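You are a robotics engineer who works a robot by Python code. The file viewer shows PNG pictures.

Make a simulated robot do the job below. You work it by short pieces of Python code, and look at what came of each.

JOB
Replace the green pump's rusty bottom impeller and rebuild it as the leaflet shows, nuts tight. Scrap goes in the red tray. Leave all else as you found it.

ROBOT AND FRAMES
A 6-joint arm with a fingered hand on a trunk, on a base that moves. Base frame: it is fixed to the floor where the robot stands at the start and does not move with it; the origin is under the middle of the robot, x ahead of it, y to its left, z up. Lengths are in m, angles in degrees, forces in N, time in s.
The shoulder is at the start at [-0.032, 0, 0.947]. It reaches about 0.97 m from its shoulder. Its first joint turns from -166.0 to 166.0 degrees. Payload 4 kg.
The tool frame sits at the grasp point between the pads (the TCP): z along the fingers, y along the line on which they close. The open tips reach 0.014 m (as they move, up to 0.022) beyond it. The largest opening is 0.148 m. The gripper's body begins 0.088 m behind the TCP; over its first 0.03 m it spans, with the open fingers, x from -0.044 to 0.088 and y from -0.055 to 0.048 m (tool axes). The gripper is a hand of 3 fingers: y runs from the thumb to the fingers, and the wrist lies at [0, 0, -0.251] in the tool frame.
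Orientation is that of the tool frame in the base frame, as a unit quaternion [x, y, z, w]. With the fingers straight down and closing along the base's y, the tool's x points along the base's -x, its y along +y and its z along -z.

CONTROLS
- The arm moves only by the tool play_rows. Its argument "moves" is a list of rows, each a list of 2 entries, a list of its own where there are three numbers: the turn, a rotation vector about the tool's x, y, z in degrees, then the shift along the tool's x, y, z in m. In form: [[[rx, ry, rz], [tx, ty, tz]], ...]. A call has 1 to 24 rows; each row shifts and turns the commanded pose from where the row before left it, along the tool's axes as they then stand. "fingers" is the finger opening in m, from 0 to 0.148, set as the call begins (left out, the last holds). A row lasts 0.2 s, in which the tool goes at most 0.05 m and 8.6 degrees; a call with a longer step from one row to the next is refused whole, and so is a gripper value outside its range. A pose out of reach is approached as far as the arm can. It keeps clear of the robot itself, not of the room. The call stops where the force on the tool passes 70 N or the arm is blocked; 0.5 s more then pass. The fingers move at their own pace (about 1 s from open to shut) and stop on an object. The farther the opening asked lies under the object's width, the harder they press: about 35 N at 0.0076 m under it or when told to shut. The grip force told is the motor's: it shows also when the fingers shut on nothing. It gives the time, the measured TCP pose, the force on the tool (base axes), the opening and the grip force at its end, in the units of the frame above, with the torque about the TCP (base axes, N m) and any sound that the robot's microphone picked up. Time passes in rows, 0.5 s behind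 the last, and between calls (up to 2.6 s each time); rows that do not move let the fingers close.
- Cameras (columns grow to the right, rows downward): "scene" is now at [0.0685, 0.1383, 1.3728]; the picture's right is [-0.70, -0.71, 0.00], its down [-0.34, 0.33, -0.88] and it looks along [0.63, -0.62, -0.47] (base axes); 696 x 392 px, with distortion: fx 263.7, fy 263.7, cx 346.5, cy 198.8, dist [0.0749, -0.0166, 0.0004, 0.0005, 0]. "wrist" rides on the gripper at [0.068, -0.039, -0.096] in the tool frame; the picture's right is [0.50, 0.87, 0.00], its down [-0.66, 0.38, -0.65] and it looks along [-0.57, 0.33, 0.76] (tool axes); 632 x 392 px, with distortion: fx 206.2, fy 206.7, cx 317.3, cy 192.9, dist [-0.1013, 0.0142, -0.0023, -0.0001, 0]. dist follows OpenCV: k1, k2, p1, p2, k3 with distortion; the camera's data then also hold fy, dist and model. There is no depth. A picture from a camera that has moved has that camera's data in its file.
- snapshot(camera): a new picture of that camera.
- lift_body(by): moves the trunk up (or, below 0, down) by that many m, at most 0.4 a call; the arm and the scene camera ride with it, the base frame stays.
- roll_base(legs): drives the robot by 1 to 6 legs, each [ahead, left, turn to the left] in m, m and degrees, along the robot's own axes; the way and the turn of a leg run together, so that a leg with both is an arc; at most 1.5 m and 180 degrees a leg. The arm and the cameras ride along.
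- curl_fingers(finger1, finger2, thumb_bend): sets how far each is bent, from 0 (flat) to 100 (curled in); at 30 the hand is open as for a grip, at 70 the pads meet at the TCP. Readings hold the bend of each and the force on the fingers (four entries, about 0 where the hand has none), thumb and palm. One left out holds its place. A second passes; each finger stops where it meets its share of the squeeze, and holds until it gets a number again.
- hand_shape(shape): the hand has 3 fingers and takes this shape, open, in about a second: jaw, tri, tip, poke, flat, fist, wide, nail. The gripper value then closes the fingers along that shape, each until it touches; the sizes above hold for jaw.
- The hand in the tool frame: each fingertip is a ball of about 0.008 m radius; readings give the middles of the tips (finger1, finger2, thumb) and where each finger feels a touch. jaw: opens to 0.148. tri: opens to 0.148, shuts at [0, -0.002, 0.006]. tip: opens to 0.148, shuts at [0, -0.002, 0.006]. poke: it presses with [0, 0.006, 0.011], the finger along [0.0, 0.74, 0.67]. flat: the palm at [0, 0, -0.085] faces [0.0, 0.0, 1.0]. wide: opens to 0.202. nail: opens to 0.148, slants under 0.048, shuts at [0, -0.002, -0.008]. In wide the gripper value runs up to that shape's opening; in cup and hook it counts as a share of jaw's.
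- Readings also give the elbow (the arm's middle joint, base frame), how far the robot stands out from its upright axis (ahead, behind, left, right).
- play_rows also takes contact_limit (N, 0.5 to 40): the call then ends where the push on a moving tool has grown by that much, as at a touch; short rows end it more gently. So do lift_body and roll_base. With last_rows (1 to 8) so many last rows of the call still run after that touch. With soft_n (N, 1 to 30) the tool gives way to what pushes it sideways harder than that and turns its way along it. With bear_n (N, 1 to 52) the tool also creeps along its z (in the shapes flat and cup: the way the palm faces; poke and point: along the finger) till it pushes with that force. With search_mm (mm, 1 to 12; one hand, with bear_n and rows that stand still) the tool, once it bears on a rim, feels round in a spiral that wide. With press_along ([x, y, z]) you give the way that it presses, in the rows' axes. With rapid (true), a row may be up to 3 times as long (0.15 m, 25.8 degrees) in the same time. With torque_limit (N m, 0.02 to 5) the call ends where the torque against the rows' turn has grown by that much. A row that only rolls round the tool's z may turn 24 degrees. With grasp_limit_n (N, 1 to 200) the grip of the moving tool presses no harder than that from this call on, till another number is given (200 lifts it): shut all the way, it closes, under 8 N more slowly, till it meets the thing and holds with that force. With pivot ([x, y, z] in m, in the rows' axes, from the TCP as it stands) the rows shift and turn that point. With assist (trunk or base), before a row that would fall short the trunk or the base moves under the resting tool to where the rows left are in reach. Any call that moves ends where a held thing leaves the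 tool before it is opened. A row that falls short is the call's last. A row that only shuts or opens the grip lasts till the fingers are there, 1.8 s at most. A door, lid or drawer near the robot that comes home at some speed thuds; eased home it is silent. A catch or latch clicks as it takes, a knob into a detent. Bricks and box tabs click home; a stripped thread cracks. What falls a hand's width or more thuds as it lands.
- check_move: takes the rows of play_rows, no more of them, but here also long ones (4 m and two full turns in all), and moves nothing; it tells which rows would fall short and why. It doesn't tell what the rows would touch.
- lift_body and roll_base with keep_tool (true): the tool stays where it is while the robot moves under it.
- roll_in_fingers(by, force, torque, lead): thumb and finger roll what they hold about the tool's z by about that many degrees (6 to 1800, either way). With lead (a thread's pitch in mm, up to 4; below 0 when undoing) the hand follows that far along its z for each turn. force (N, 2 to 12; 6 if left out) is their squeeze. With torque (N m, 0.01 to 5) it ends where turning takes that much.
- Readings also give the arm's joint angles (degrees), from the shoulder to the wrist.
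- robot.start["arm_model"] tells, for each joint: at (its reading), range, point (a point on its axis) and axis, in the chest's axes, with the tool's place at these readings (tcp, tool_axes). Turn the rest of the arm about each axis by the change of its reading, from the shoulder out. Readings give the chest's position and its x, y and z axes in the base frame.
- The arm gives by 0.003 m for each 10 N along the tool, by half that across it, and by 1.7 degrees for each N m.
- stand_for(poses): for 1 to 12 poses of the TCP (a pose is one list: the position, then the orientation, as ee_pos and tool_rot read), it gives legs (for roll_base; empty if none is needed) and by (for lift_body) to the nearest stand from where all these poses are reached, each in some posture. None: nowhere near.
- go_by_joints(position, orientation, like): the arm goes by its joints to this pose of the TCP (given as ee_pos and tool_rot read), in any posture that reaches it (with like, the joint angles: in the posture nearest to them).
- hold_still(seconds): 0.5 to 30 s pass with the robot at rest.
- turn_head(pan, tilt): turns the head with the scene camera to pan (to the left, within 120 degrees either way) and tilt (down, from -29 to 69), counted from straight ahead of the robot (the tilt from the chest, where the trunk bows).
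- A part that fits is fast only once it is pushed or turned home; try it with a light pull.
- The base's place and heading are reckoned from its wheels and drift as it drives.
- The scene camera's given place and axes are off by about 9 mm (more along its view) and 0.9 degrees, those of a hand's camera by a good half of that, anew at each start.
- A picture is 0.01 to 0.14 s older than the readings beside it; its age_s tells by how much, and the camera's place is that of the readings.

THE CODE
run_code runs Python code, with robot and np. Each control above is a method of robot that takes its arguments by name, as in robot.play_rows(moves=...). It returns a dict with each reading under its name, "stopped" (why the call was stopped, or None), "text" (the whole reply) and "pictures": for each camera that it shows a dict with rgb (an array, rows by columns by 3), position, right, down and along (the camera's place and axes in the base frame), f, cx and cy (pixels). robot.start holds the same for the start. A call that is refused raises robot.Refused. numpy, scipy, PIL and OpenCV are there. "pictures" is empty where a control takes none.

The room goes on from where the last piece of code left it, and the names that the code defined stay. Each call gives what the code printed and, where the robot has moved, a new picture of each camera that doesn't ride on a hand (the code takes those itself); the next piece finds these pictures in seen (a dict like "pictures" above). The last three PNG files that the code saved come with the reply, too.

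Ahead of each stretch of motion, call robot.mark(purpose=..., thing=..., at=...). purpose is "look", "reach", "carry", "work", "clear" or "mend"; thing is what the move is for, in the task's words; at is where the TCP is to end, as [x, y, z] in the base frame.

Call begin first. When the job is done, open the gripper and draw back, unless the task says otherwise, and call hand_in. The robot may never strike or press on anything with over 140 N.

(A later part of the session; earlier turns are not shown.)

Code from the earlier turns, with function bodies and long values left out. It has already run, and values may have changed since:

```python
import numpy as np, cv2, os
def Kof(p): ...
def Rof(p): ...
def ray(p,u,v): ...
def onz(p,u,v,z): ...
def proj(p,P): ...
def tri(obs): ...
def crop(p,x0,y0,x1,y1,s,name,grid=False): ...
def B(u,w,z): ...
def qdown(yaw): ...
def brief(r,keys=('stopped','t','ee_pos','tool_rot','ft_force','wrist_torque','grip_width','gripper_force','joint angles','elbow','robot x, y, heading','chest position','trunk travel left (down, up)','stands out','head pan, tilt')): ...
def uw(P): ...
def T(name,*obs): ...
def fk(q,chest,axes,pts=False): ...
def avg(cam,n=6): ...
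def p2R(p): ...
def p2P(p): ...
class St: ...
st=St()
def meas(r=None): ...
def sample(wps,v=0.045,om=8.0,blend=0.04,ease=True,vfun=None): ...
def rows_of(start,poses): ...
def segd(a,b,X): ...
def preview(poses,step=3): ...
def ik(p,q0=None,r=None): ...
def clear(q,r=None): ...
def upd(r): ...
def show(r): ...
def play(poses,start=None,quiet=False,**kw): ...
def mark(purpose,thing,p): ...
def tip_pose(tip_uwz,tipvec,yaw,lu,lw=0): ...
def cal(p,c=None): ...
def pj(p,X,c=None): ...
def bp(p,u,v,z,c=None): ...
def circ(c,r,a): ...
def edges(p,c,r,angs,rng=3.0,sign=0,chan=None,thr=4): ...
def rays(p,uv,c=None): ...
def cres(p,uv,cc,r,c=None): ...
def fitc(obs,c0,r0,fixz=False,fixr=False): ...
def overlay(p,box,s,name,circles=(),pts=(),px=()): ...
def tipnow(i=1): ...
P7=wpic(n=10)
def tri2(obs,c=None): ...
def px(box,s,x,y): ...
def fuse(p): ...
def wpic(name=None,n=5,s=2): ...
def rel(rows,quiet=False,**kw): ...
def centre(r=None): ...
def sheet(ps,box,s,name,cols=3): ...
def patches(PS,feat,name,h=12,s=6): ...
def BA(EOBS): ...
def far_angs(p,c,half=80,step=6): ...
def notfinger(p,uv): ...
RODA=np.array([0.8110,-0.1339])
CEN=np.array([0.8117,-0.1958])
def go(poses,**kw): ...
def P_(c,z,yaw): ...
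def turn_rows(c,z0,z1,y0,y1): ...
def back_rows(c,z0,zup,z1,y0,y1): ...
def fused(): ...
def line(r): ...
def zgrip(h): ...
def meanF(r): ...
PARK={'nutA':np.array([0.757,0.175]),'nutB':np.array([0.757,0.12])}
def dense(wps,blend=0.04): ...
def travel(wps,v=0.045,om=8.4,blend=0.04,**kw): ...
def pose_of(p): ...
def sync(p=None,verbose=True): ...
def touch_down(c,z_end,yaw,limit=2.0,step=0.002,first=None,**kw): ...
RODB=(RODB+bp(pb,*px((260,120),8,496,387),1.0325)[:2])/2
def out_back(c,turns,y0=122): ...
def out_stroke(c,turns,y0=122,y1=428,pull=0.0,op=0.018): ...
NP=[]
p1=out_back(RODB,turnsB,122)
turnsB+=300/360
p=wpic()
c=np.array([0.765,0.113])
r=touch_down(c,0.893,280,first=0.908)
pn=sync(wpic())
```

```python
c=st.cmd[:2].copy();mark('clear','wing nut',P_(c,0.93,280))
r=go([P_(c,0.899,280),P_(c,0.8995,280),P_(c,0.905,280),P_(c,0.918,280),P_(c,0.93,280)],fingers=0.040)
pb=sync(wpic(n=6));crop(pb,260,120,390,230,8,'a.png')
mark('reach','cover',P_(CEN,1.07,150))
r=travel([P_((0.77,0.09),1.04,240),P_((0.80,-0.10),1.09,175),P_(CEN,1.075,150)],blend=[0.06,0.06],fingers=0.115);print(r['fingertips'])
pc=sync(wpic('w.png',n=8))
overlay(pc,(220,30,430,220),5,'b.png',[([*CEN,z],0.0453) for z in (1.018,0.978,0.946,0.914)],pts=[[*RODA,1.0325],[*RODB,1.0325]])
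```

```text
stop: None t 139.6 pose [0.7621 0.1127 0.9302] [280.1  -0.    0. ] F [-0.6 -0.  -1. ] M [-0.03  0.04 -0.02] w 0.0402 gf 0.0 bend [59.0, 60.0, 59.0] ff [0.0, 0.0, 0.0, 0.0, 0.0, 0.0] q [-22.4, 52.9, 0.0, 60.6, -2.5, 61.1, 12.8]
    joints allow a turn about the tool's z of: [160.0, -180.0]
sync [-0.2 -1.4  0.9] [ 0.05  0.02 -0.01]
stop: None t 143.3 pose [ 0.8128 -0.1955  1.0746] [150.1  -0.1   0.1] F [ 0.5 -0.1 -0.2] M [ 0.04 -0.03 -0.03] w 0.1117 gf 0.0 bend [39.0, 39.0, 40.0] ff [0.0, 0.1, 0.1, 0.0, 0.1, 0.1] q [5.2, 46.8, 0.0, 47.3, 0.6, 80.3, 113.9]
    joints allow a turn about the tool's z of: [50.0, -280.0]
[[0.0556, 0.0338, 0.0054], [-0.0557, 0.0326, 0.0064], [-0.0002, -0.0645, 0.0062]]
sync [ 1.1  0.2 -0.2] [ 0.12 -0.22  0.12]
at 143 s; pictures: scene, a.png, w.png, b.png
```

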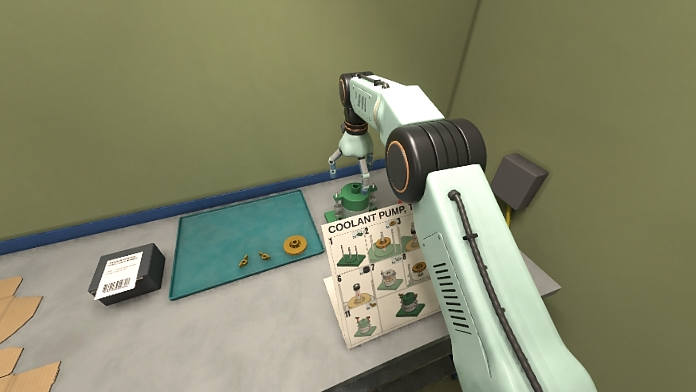

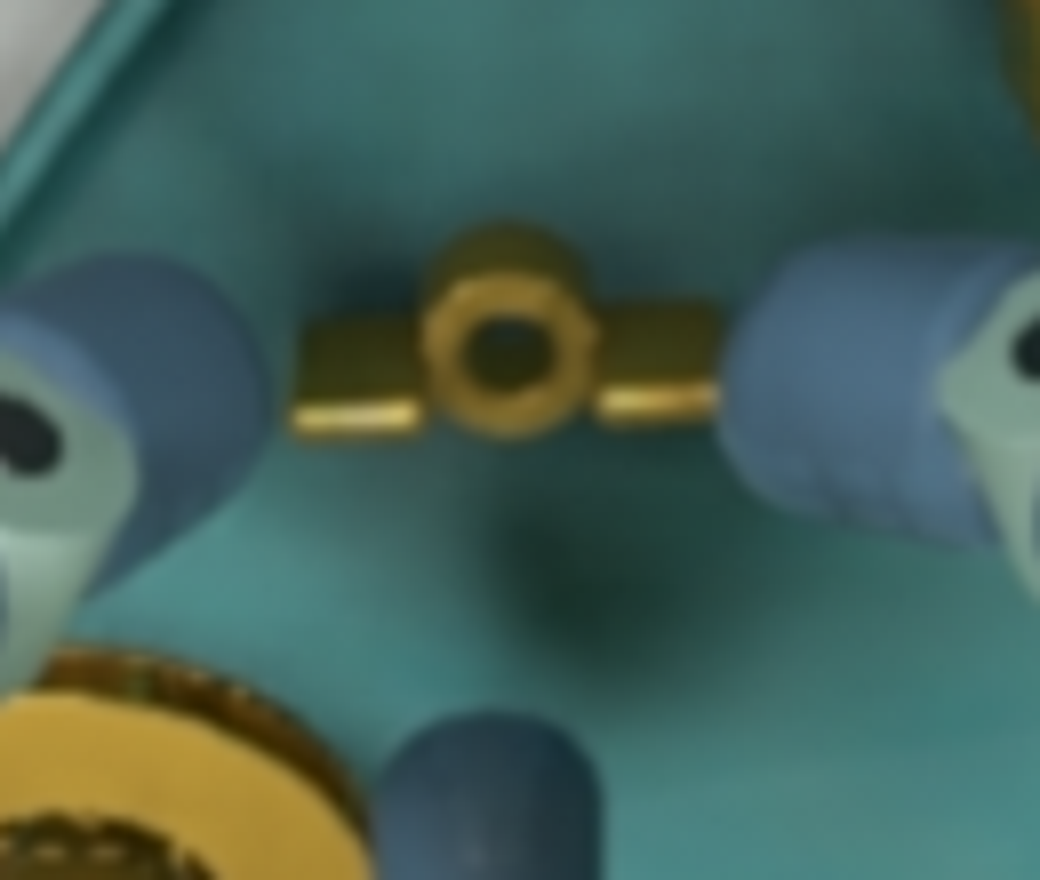

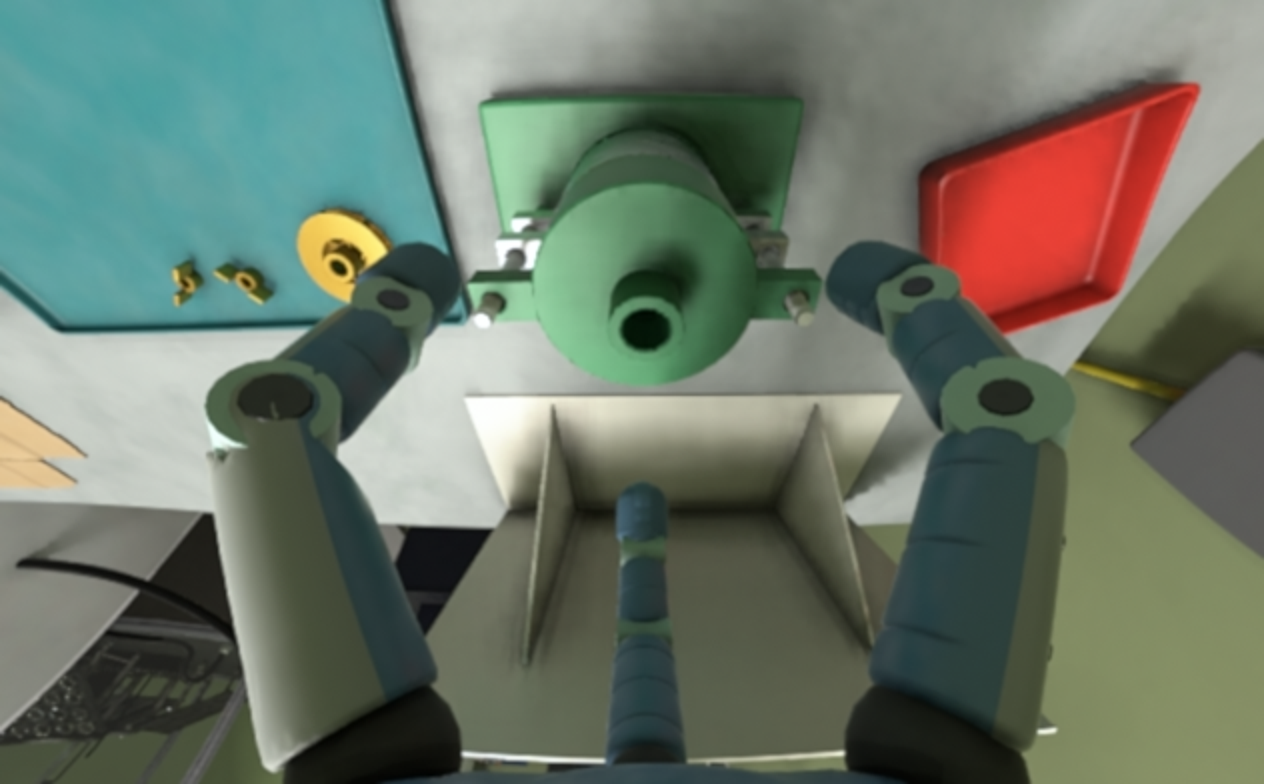

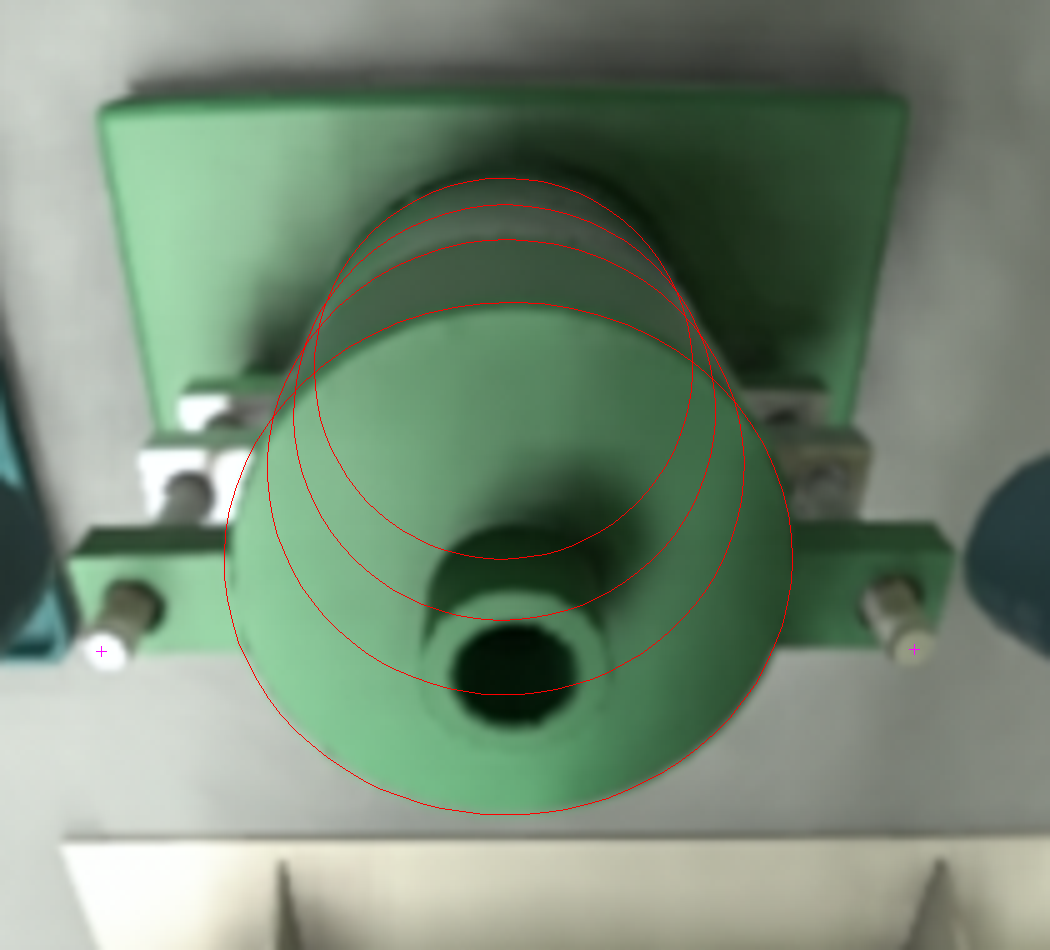

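```python
NUTB=bp(pb,*px((260,120),8,509,354),0.896);print('nutB parked',NUTB)
YAW=150.5
mark('reach','cover',P_(CEN,1.003,YAW))
r=travel([P_(CEN,1.05,YAW),P_(CEN,1.003,YAW)],v=0.022,blend=0.01,fingers=0.108)
p0=sync(wpic())
r=go([P_(CEN,1.003,YAW)]*5,fingers=0.086,grasp_limit_n=25);print(r['fingertips'],centre(),meanF(r))
p1=wpic('w.png');print(pose_of(p1))
```

```text
nutB parked [0.7649 0.1131 0.896 ]
stop: None t 144.7 pose [ 0.8106 -0.194   1.0043] [150.3   0.2  -0.1] F [0.5 0.3 0. ] M [-0.01 -0.    0.03] w 0.1056 gf 0.0 bend [41.0, 41.0, 42.0] ff [0.0, 0.0, 0.0, 0.0, 0.0, 0.0] q [5.1, 48.6, 0.0, 55.6, 0.4, 69.6, 113.9]
    joints allow a turn about the tool's z of: [50.0, -280.0]
sync [0.1 0.7 1.3] [-0.26  0.24 -0.14]
stop: None t 146.1 pose [ 0.8106 -0.1966  1.0035] [150.7   0.3  -0.3] F [-0.5 -1.8  0.3] M [0.03 0.06 0.  ] w 0.0845 gf 8.4 bend [47.0, 47.0, 47.0] ff [14.1, 14.5, 0.0, 0.0, 12.4, 0.1] q [5.2, 48.6, 0.0, 55.8, 0.4, 69.5, 113.3]
    mean force: [-0.37, -0.52, -0.18] | touch: [[0.0387, 0.0219, 0.006], [-0.0405, 0.023, 0.0056], [-0.0001, -0.0451, 0.0057]] | joints allow a turn about the tool's z of: [60.0, -280.0]
[[0.044, 0.0246, 0.0066], [-0.0441, 0.0247, 0.006], [-0.0006, -0.0508, 0.0055]] (array([-0.0001, -0.0002]), 0.050584772247630416) [-0.156  -0.6188 -0.18  ]
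[  0.8113  -0.197    1.0031 150.688    0.2402  -0.1956]
at 146 s; pictures: scene, w.png
```

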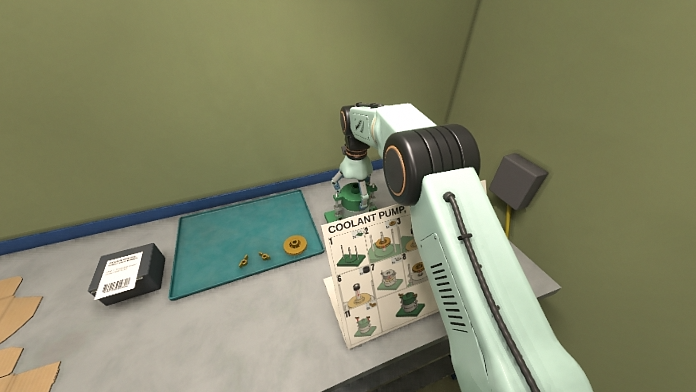

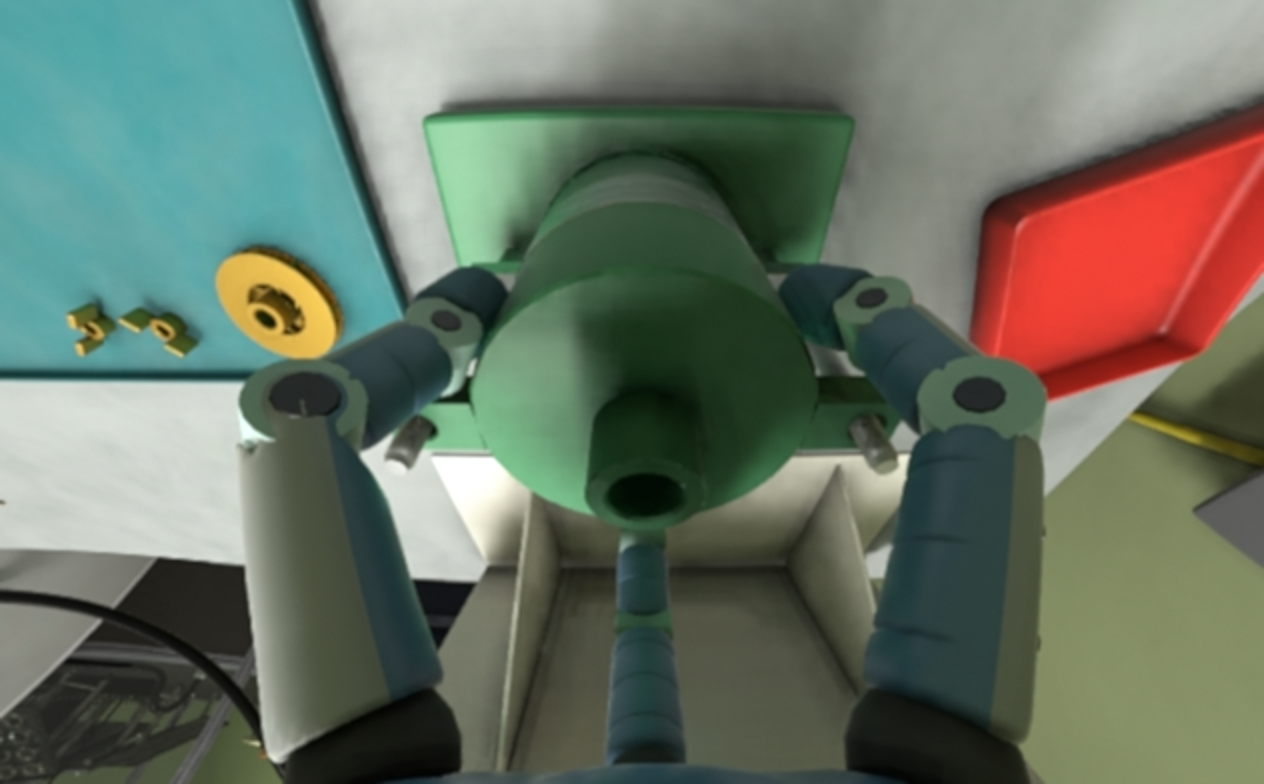

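```python
REF={'cover_seated':p1}
mark('carry','cover',P_(CEN,1.075,YAW))
r=go([P_(CEN,z,YAW) for z in np.arange(1.006,1.0335,0.0045)],contact_limit=12)
p=wpic('a.png');REF['cover_up']=p;print(pose_of(p))
if not r['stopped']:
    r=travel([P_(CEN,1.075,YAW)],v=0.012)
    p=sync(wpic('w.png'))
```

```text
stop: stopped in row 7: the held thing left the tool; the commanded pose is now the measured one t 148.3 pose [ 0.8098 -0.1963  1.0321] [150.7  -0.1  -0.2] F [ 0.2 -0.3 -1.2] M [-0.03 -0.03 -0.01] w 0.0866 gf 0.0 bend [46.0, 47.0, 47.0] ff [0.0, 0.1, 0.1, 0.0, 0.1, 0.0] q [5.2, 47.4, 0.0, 53.2, 0.5, 73.7, 113.2]
    joints allow a turn about the tool's z of: [60.0, -280.0] | stopped in row 7: the held thing left the tool; the commanded pose is now the measured one
[  0.8103  -0.1962   1.0328 150.736   -0.1705  -0.0743]
at 148 s; pictures: scene, a.png
```

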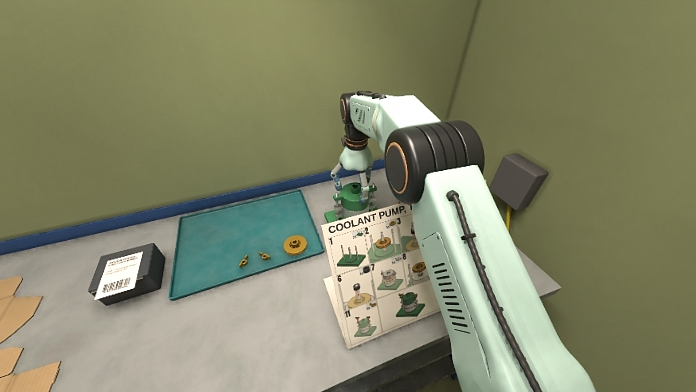

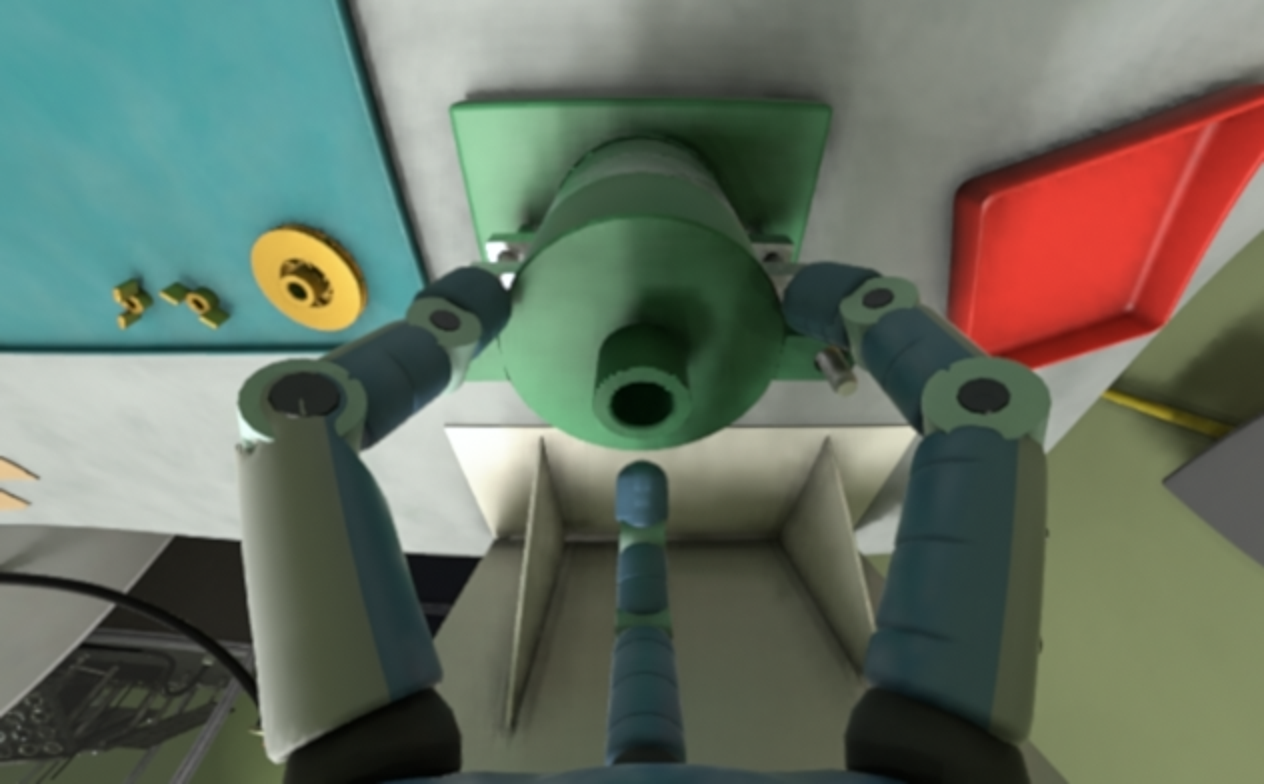

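```python
sync(p)
mark('mend','cover',P_(CEN,0.998,YAW))
r=go([P_(CEN,1.033,YAW),P_(CEN,1.025,YAW),P_(CEN,1.01,YAW),P_(CEN,0.998,YAW)],fingers=0.104)
sync()
r=go([P_(CEN,0.998,YAW)]*7,fingers=0.075,grasp_limit_n=35);print(r['fingertips'],centre(),meanF(r))
p1=wpic();print(pose_of(p1))
mark('work','cover',P_(CEN,1.004,YAW))
for z in (1.001,1.004):
    r=go([P_(CEN,z,YAW)]*3);print(r['fingertips'],meanF(r))
p2=wpic();sheet([p1,p2],(170,60,480,290),2.6,'a.png')
```

```text
sync [-1.4 -0.4 -0.2] [ 0.24 -0.17 -0.07]
stop: None t 149.6 pose [ 0.8118 -0.1952  0.998 ] [150.7  -0.2  -0.1] F [-1.2  0.5  0. ] M [0.02 0.02 0.01] w 0.1008 gf 0.2 bend [42.0, 42.0, 44.0] ff [0.0, 0.0, 0.0, 0.0, 0.1, 0.0] q [5.1, 49.3, 0.0, 55.3, 0.6, 69.8, 113.3]
    joints allow a turn about the tool's z of: [60.0, -280.0]
sync [-0.2  0.6  0.6] [ 0.23 -0.27 -0.  ]
stop: None t 151.1 pose [ 0.8121 -0.1959  0.9965] [150.3   0.2  -0.1] F [-0.4  1.2 -0.2] M [0.   0.02 0.  ] w 0.0833 gf 35.1 bend [48.0, 47.0, 47.0] ff [28.2, 28.6, 0.1, 0.1, 28.8, 0.1] q [5.2, 49.1, 0.0, 55.9, 0.4, 68.9, 113.8]
    mean force: [-0.18, 1.25, -0.1] | touch: [[0.0388, 0.0222, 0.0066], [-0.0396, 0.0235, 0.0059], [-0.0004, -0.0446, 0.0048]] | joints allow a turn about the tool's z of: [50.0, -280.0]
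[[0.0431, 0.0233, 0.0065], [-0.0436, 0.0251, 0.0064], [0.0, -0.0485, 0.0047]] (array([-0.0007,  0.0008]), 0.04928347024834157) [-0.6214  1.0994 -0.1   ]
[  0.8122  -0.1964   0.9968 150.2055   0.2284  -0.19  ]
stop: None t 151.8 pose [ 0.8124 -0.1965  0.9977] [150.2   0.2  -0.1] F [ 0.   0.  -4.5] M [ 0.01 -0.01 -0.04] w 0.0833 gf 35.2 bend [48.0, 47.0, 47.0] ff [28.5, 28.8, 0.1, 0.0, 28.3, 0.1] q [5.1, 49.0, 0.0, 55.9, 0.4, 69.0, 113.9]
    mean force: [-0.17, 0.85, -4.75] | touch: [[0.0389, 0.0212, 0.0065], [-0.0401, 0.0234, 0.0065], [-0.0003, -0.0445, 0.005]] | joints allow a turn about the tool's z of: [50.0, -280.0]
[[0.0431, 0.0233, 0.0065], [-0.0436, 0.0251, 0.0064], [0.0, -0.0485, 0.0047]] [-0.4669  0.7303 -4.75  ]
stop: None t 152.5 pose [ 0.8135 -0.1962  1.0013] [150.2   0.2  -0.1] F [-1.4  0.3 -5.9] M [ 0.02 -0.06 -0.11] w 0.0833 gf 34.4 bend [48.0, 47.0, 47.0] ff [28.2, 29.4, 0.0, 0.1, 28.1, 0.0] q [5.2, 48.9, 0.0, 55.6, 0.4, 69.3, 113.9]
    mean force: [-0.92, 0.24, -6.47] | touch: [[0.0394, 0.0233, 0.0056], [-0.0397, 0.0232, 0.0056], [0.0004, -0.0453, 0.005]] | joints allow a turn about the tool's z of: [50.0, -280.0]
[[0.043, 0.0247, 0.0059], [-0.0449, 0.0247, 0.0068], [0.0, -0.0485, 0.0047]] [-0.9444 -0.1103 -6.47  ]
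at 153 s; pictures: scene, a.png
```

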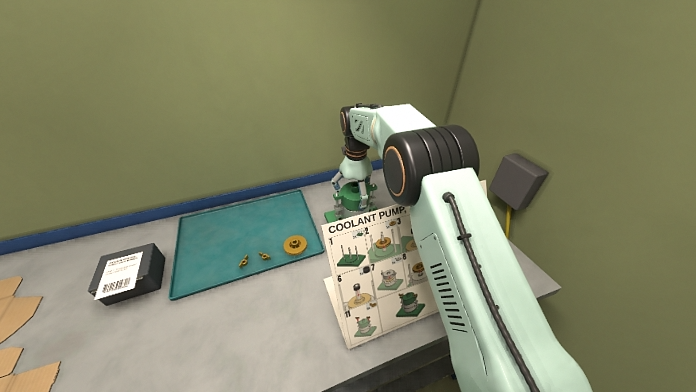

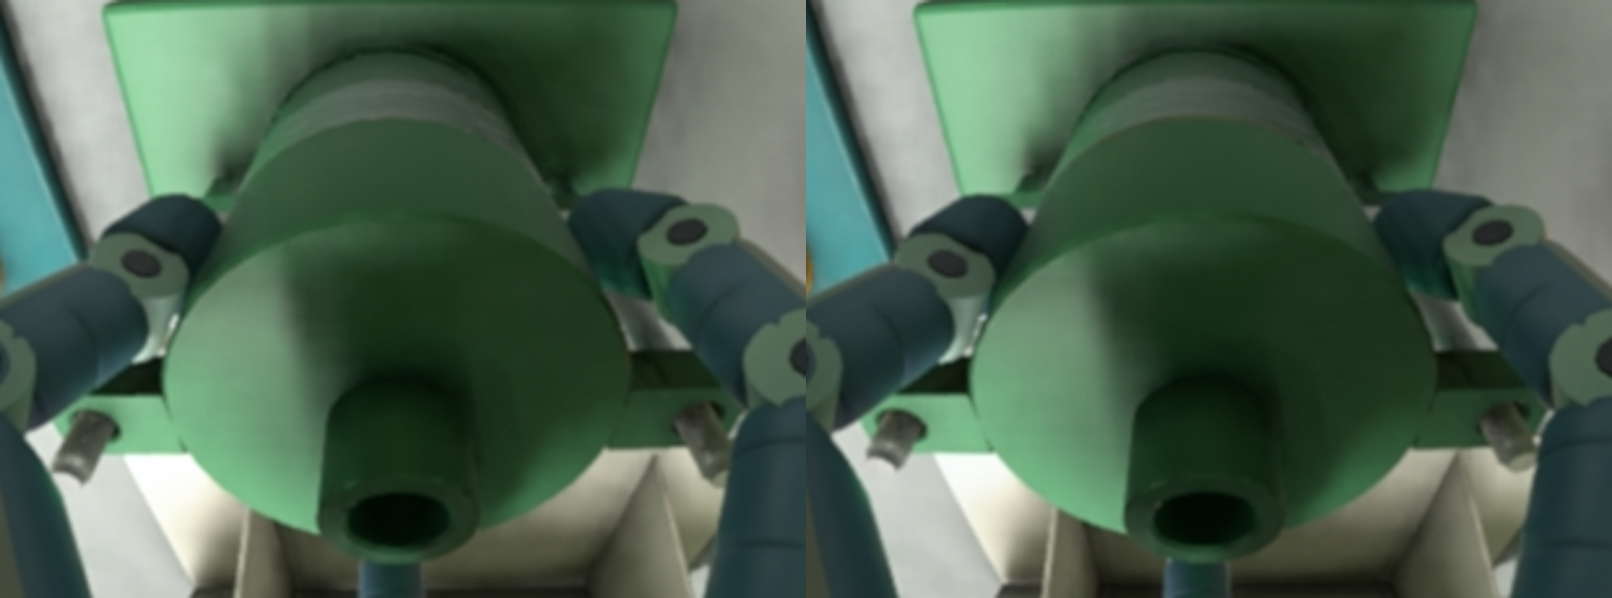

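```python
REF={'cover_seated':p1}
mark('carry','cover',P_(CEN,1.07,YAW))
r=go([P_(CEN,z,YAW) for z in np.arange(1.008,1.029,0.005)],contact_limit=12)
p=wpic('a.png');REF['cover_up']=p;print(pose_of(p))
if not r['stopped']:
    r=travel([P_(CEN,1.072,YAW)],v=0.012)
    p=wpic('w.png');print(pose_of(p))
```

```text
stop: None t 153.9 pose [ 0.8124 -0.1964  1.0262] [150.3   0.2  -0.1] F [-0.2  0.2 -6.7] M [ 0.01 -0.03 -0.02] w 0.0832 gf 35.2 bend [48.0, 47.0, 47.0] ff [28.9, 28.1, 0.0, 0.1, 28.5, 0.0] q [5.2, 47.4, 0.0, 54.0, 0.4, 72.4, 113.8]
    touch: [[0.0385, 0.0219, 0.0063], [-0.0402, 0.0231, 0.0058], [0.0, -0.045, 0.0052]] | joints allow a turn about the tool's z of: [50.0, -280.0]
[  0.8121  -0.1964   1.027  150.216    0.2415  -0.1315]
stop: None t 155.4 pose [ 0.8117 -0.1981  1.0685] [150.3   0.2  -0.1] F [-0.4 -0.4 -6.4] M [-0.04 -0.01 -0.03] w 0.0833 gf 35.5 bend [48.0, 47.0, 47.0] ff [29.5, 28.1, 0.0, 0.0, 28.8, 0.1] q [5.3, 46.0, 0.0, 49.6, 0.4, 78.3, 113.8]
    touch: [[0.0394, 0.0216, 0.0053], [-0.0398, 0.0231, 0.0059], [-0.0001, -0.0449, 0.0047]] | joints allow a turn about the tool's z of: [50.0, -280.0]
[  0.8115  -0.1972   1.0698 150.2457   0.1631  -0.1705]
at 155 s; pictures: scene, a.png, w.png
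```

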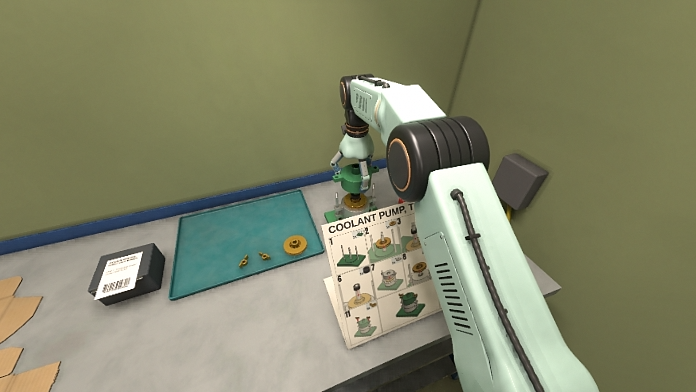

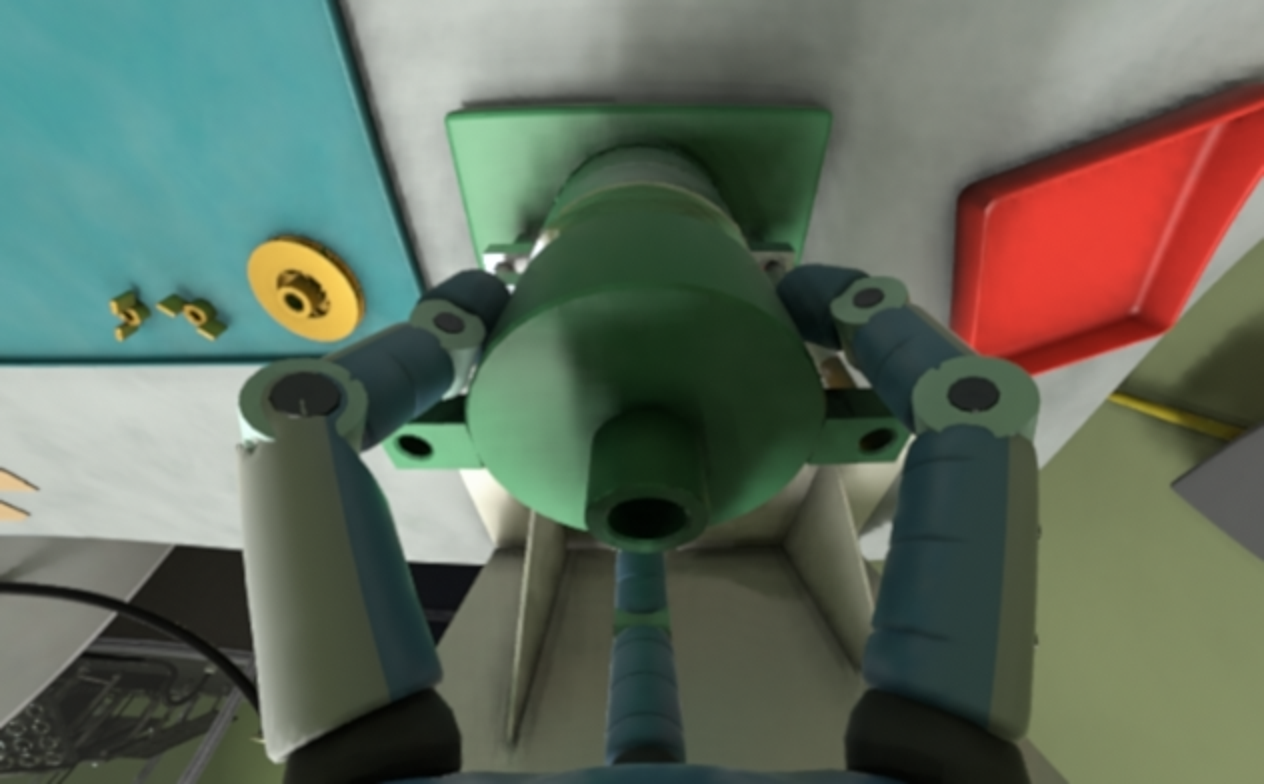

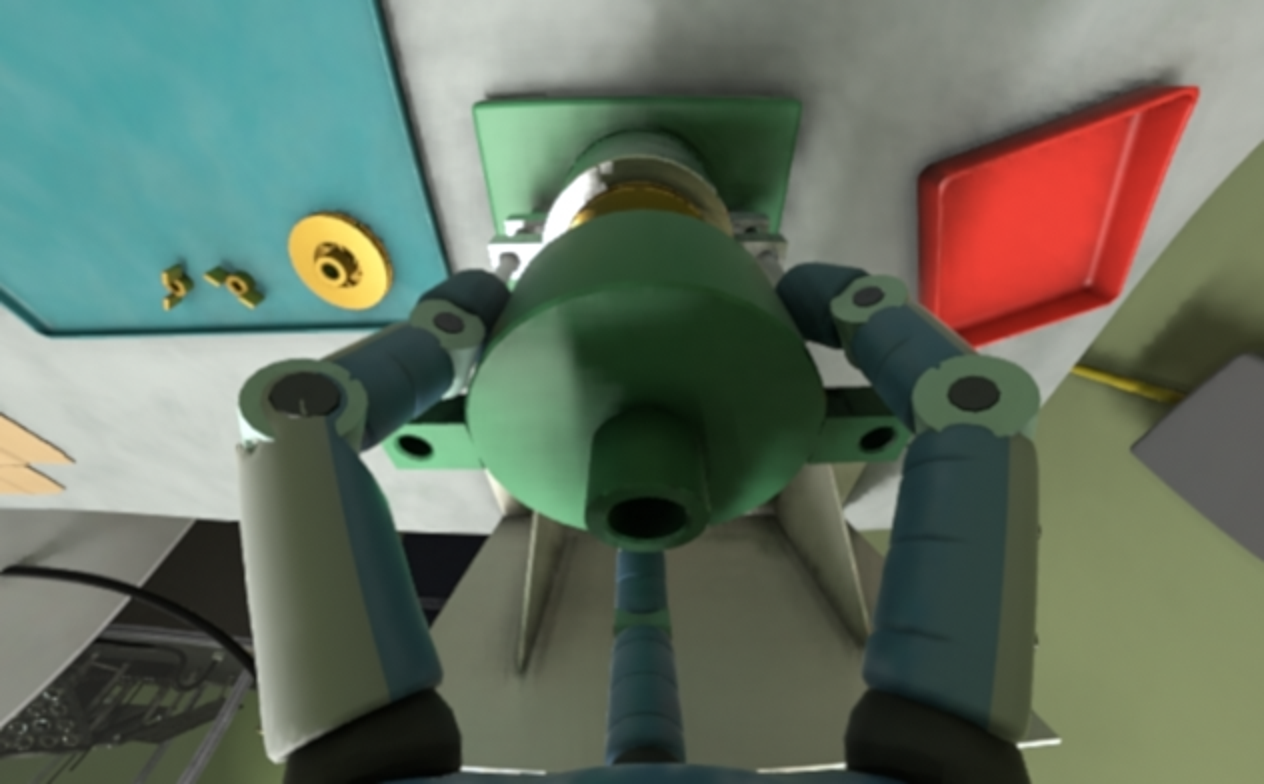

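```python
print('cardboard',[bp(P7,u/2,v/2,0.885) for u,v in((94,430),(85,460),(0,357))],'edge',bp(P7,215/2,490/2,0.883))
PARK.update(cover=np.array([0.47,0.42]),casing2=np.array([0.47,0.265]),imp3=np.array([0.475,0.125]),casing1=np.array([0.58,0.335]),imp2=np.array([0.58,0.185]),sl3=np.array([0.672,0.26]),sl2=np.array([0.672,0.19]),sl1=np.array([0.672,0.12]))
sync(p)
c=PARK['cover'];mark('carry','cover',P_(c,0.903,180))
r=travel([P_((0.78,0.10),1.075,160),P_(c,1.0,180),P_(c,0.922,180)],v=0.042,blend=[0.15,0.05])
p=sync(wpic('a.png'))
r=touch_down(c,0.893,180,limit=5,first=0.912)
p=wpic('w.png');print(pose_of(p))
```

```text
cardboard [array([0.514 , 0.5455, 0.885 ]), array([0.4471, 0.6299, 0.885 ]), array([0.634 , 0.5422, 0.885 ])] edge [0.3869 0.4493 0.883 ]
sync [-0.2 -1.4 -2.2] [-0.25  0.16 -0.17]
stop: None t 160.0 pose [0.4694 0.4217 0.9226] [180.   -0.    0.1] F [-0.2 -0.5 -6.5] M [-0.01  0.02 -0.02] w 0.0831 gf 35.1 bend [48.0, 47.0, 47.0] ff [28.5, 28.8, 0.0, 0.0, 29.0, 0.1] q [-60.8, 52.1, 0.0, 68.8, -6.2, 56.2, 153.5]
    touch: [[0.0387, 0.0221, 0.0056], [-0.0402, 0.0217, 0.0058], [0.0001, -0.045, 0.0044]] | joints allow a turn about the tool's z of: [20.0, -320.0]
sync [-0.2  1.4  1.9] [-0.06  0.06  0.13]
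stop: stopped in row 11: the force on the tool changed by as much as was asked; the commanded pose now lies on the row's line, as far along as the tool got t 162.6 pose [0.4702 0.4203 0.9035] [180.    0.1   0.1] F [-0.7 -0.4 -3.5] M [-0.01 -0.05 -0.01] w 0.0825 gf 35.2 bend [48.0, 47.0, 47.0] ff [30.0, 29.4, 0.0, 0.0, 29.0, 0.1] q [-60.6, 53.7, 0.0, 69.2, -6.5, 54.2, 153.7]
    touch: [[0.0389, 0.022, 0.0058], [-0.0402, 0.0238, 0.0062], [0.0001, -0.0456, 0.005]] | joints allow a turn about the tool's z of: [20.0, -320.0] | stopped in row 11: the force on the tool changed by as much as was asked; the commanded pose now lies on the row's line, as far along as the tool got
[  0.4705   0.4207   0.9036 179.9307   0.1546   0.0841]
at 163 s; pictures: scene, a.png, w.png
```

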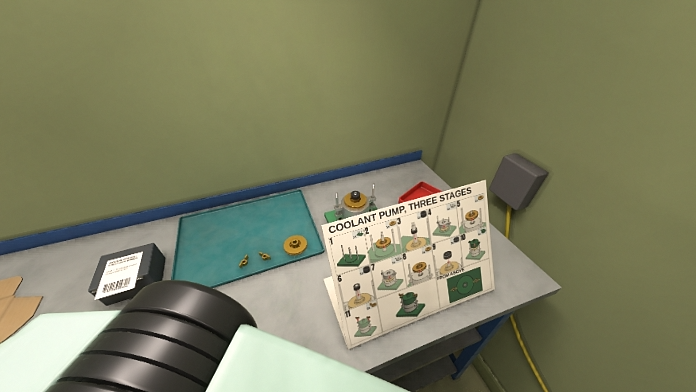

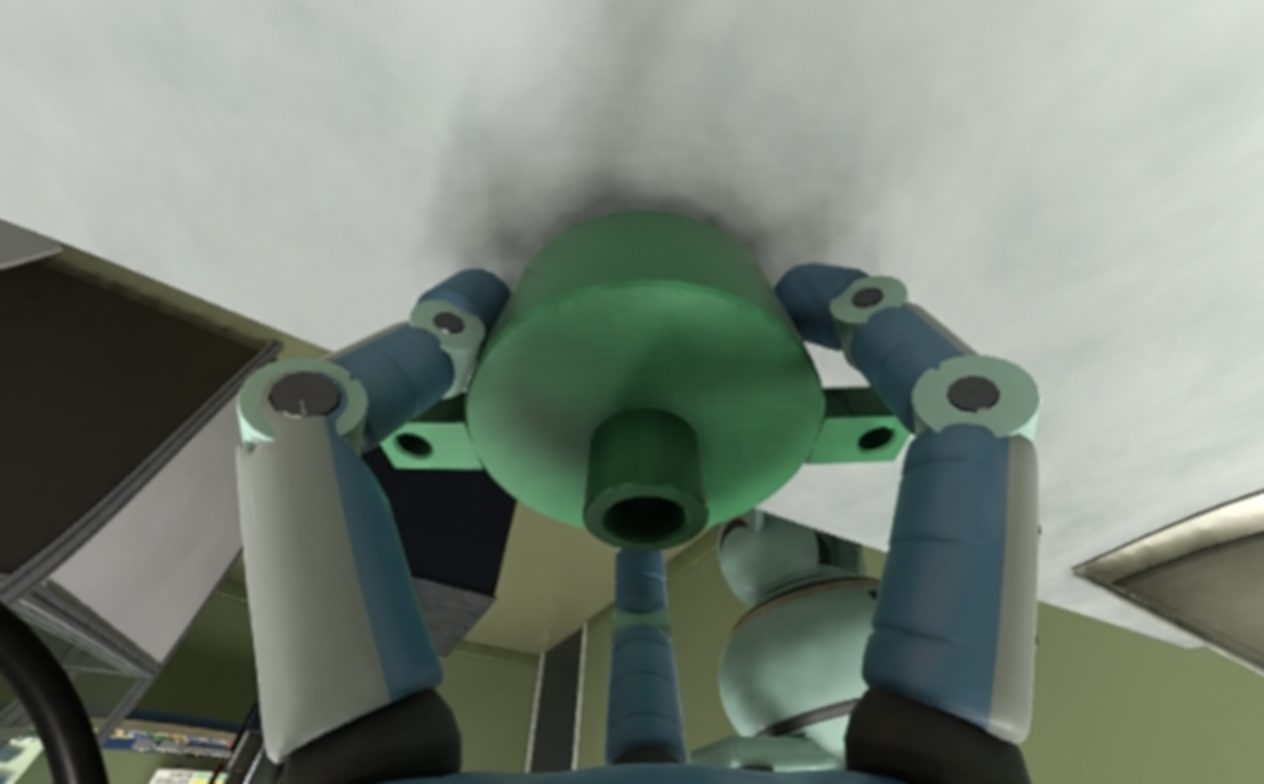

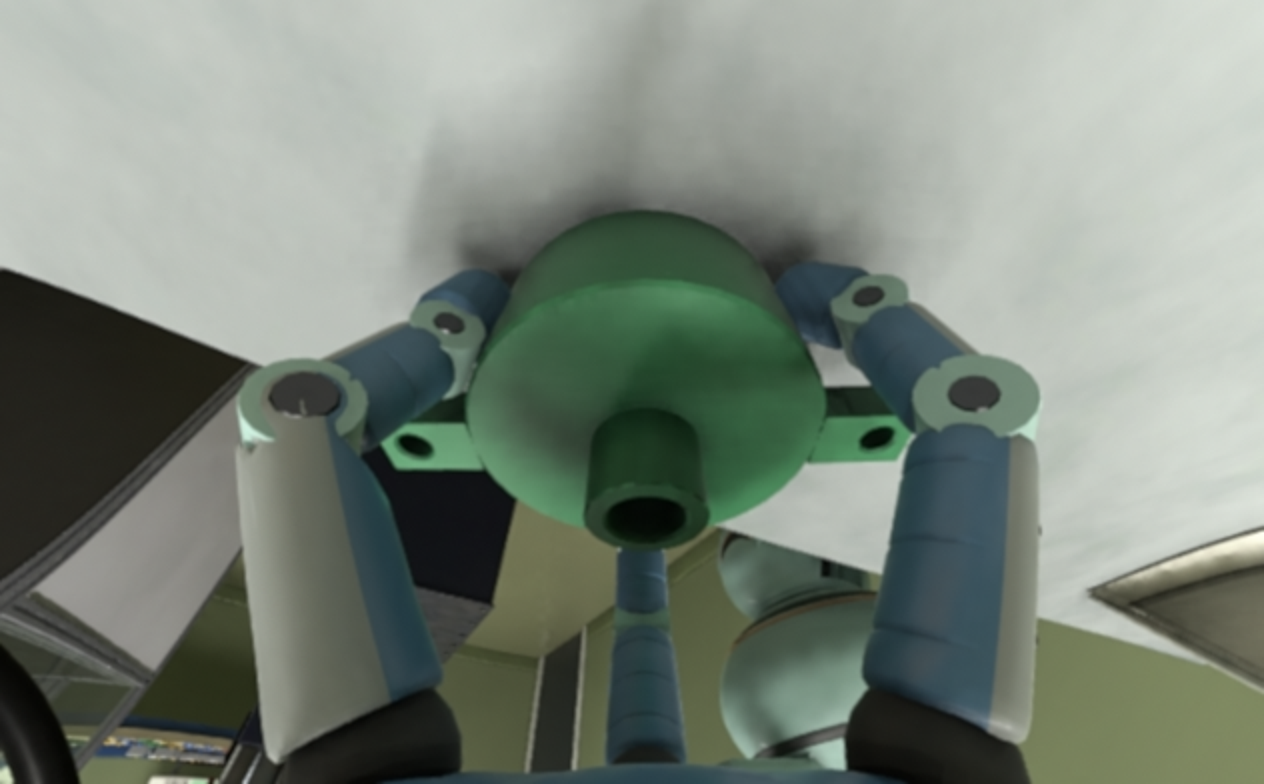

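```python
PARKED={}
def release(name,op,zup,thing,still=2,dz=0.0):
    p=sync(wpic(),False);s=st.cmd.copy();PARKED[name]={'pose':s.copy(),'pic':p}
    c,y=s[:2],round(s[3]);mark('clear',thing,P_(c,zup,y))
    rows=[P_(c,s[2]+dz,y)]*still+list(sample([P_(c,s[2]+dz,y),P_(c,zup,y)],v=0.03))
    r=go(rows,fingers=op,quiet=True);line(r)
    p=sync(wpic());PARKED[name]['after']=p;return p
p=release('cover',0.108,0.98,'cover');crop(p,0,0,632,392,1.5,'a.png')
mark('reach','top sleeve',P_(CEN,1.06,YAW))
r=travel([P_((0.50,0.39),1.03,178),P_((0.78,0.10),1.075,160),P_(CEN+[0,0.03],1.075,YAW),P_(CEN,1.062,YAW)],blend=[0.04,0.15,0.03],fingers=0.05)
p=sync(wpic('w.png',n=8));Q1=p;crop(p,240,70,410,220,7,'b.png')
```

```text
None 164.3 [0.4705 0.4197 0.9811] 180.0 F [ 0.4 -0.1  0.1] Mz 0.01 w 0.1095 ff [0.0, 0.1, 0.1] []
sync [-0.3 -0.8  1.5] [-0.04  0.13  0.17]
stop: None t 168.4 pose [ 0.8144 -0.1926  1.0617] [150.9  -0.2   0. ] F [ 0.8 -0.  -0.4] M [0.   0.   0.01] w 0.0513 gf 0.1 bend [57.0, 57.0, 56.0] ff [0.0, 0.0, 0.0, 0.0, 0.0, 0.1] q [5.0, 47.5, 0.0, 48.2, 0.6, 78.6, 113.4]
    joints allow a turn about the tool's z of: [50.0, -280.0]
sync [ 3.2  2.7 -0.2] [ 0.38 -0.2   0.07]
at 168 s; pictures: scene, a.png, w.png, b.png
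```

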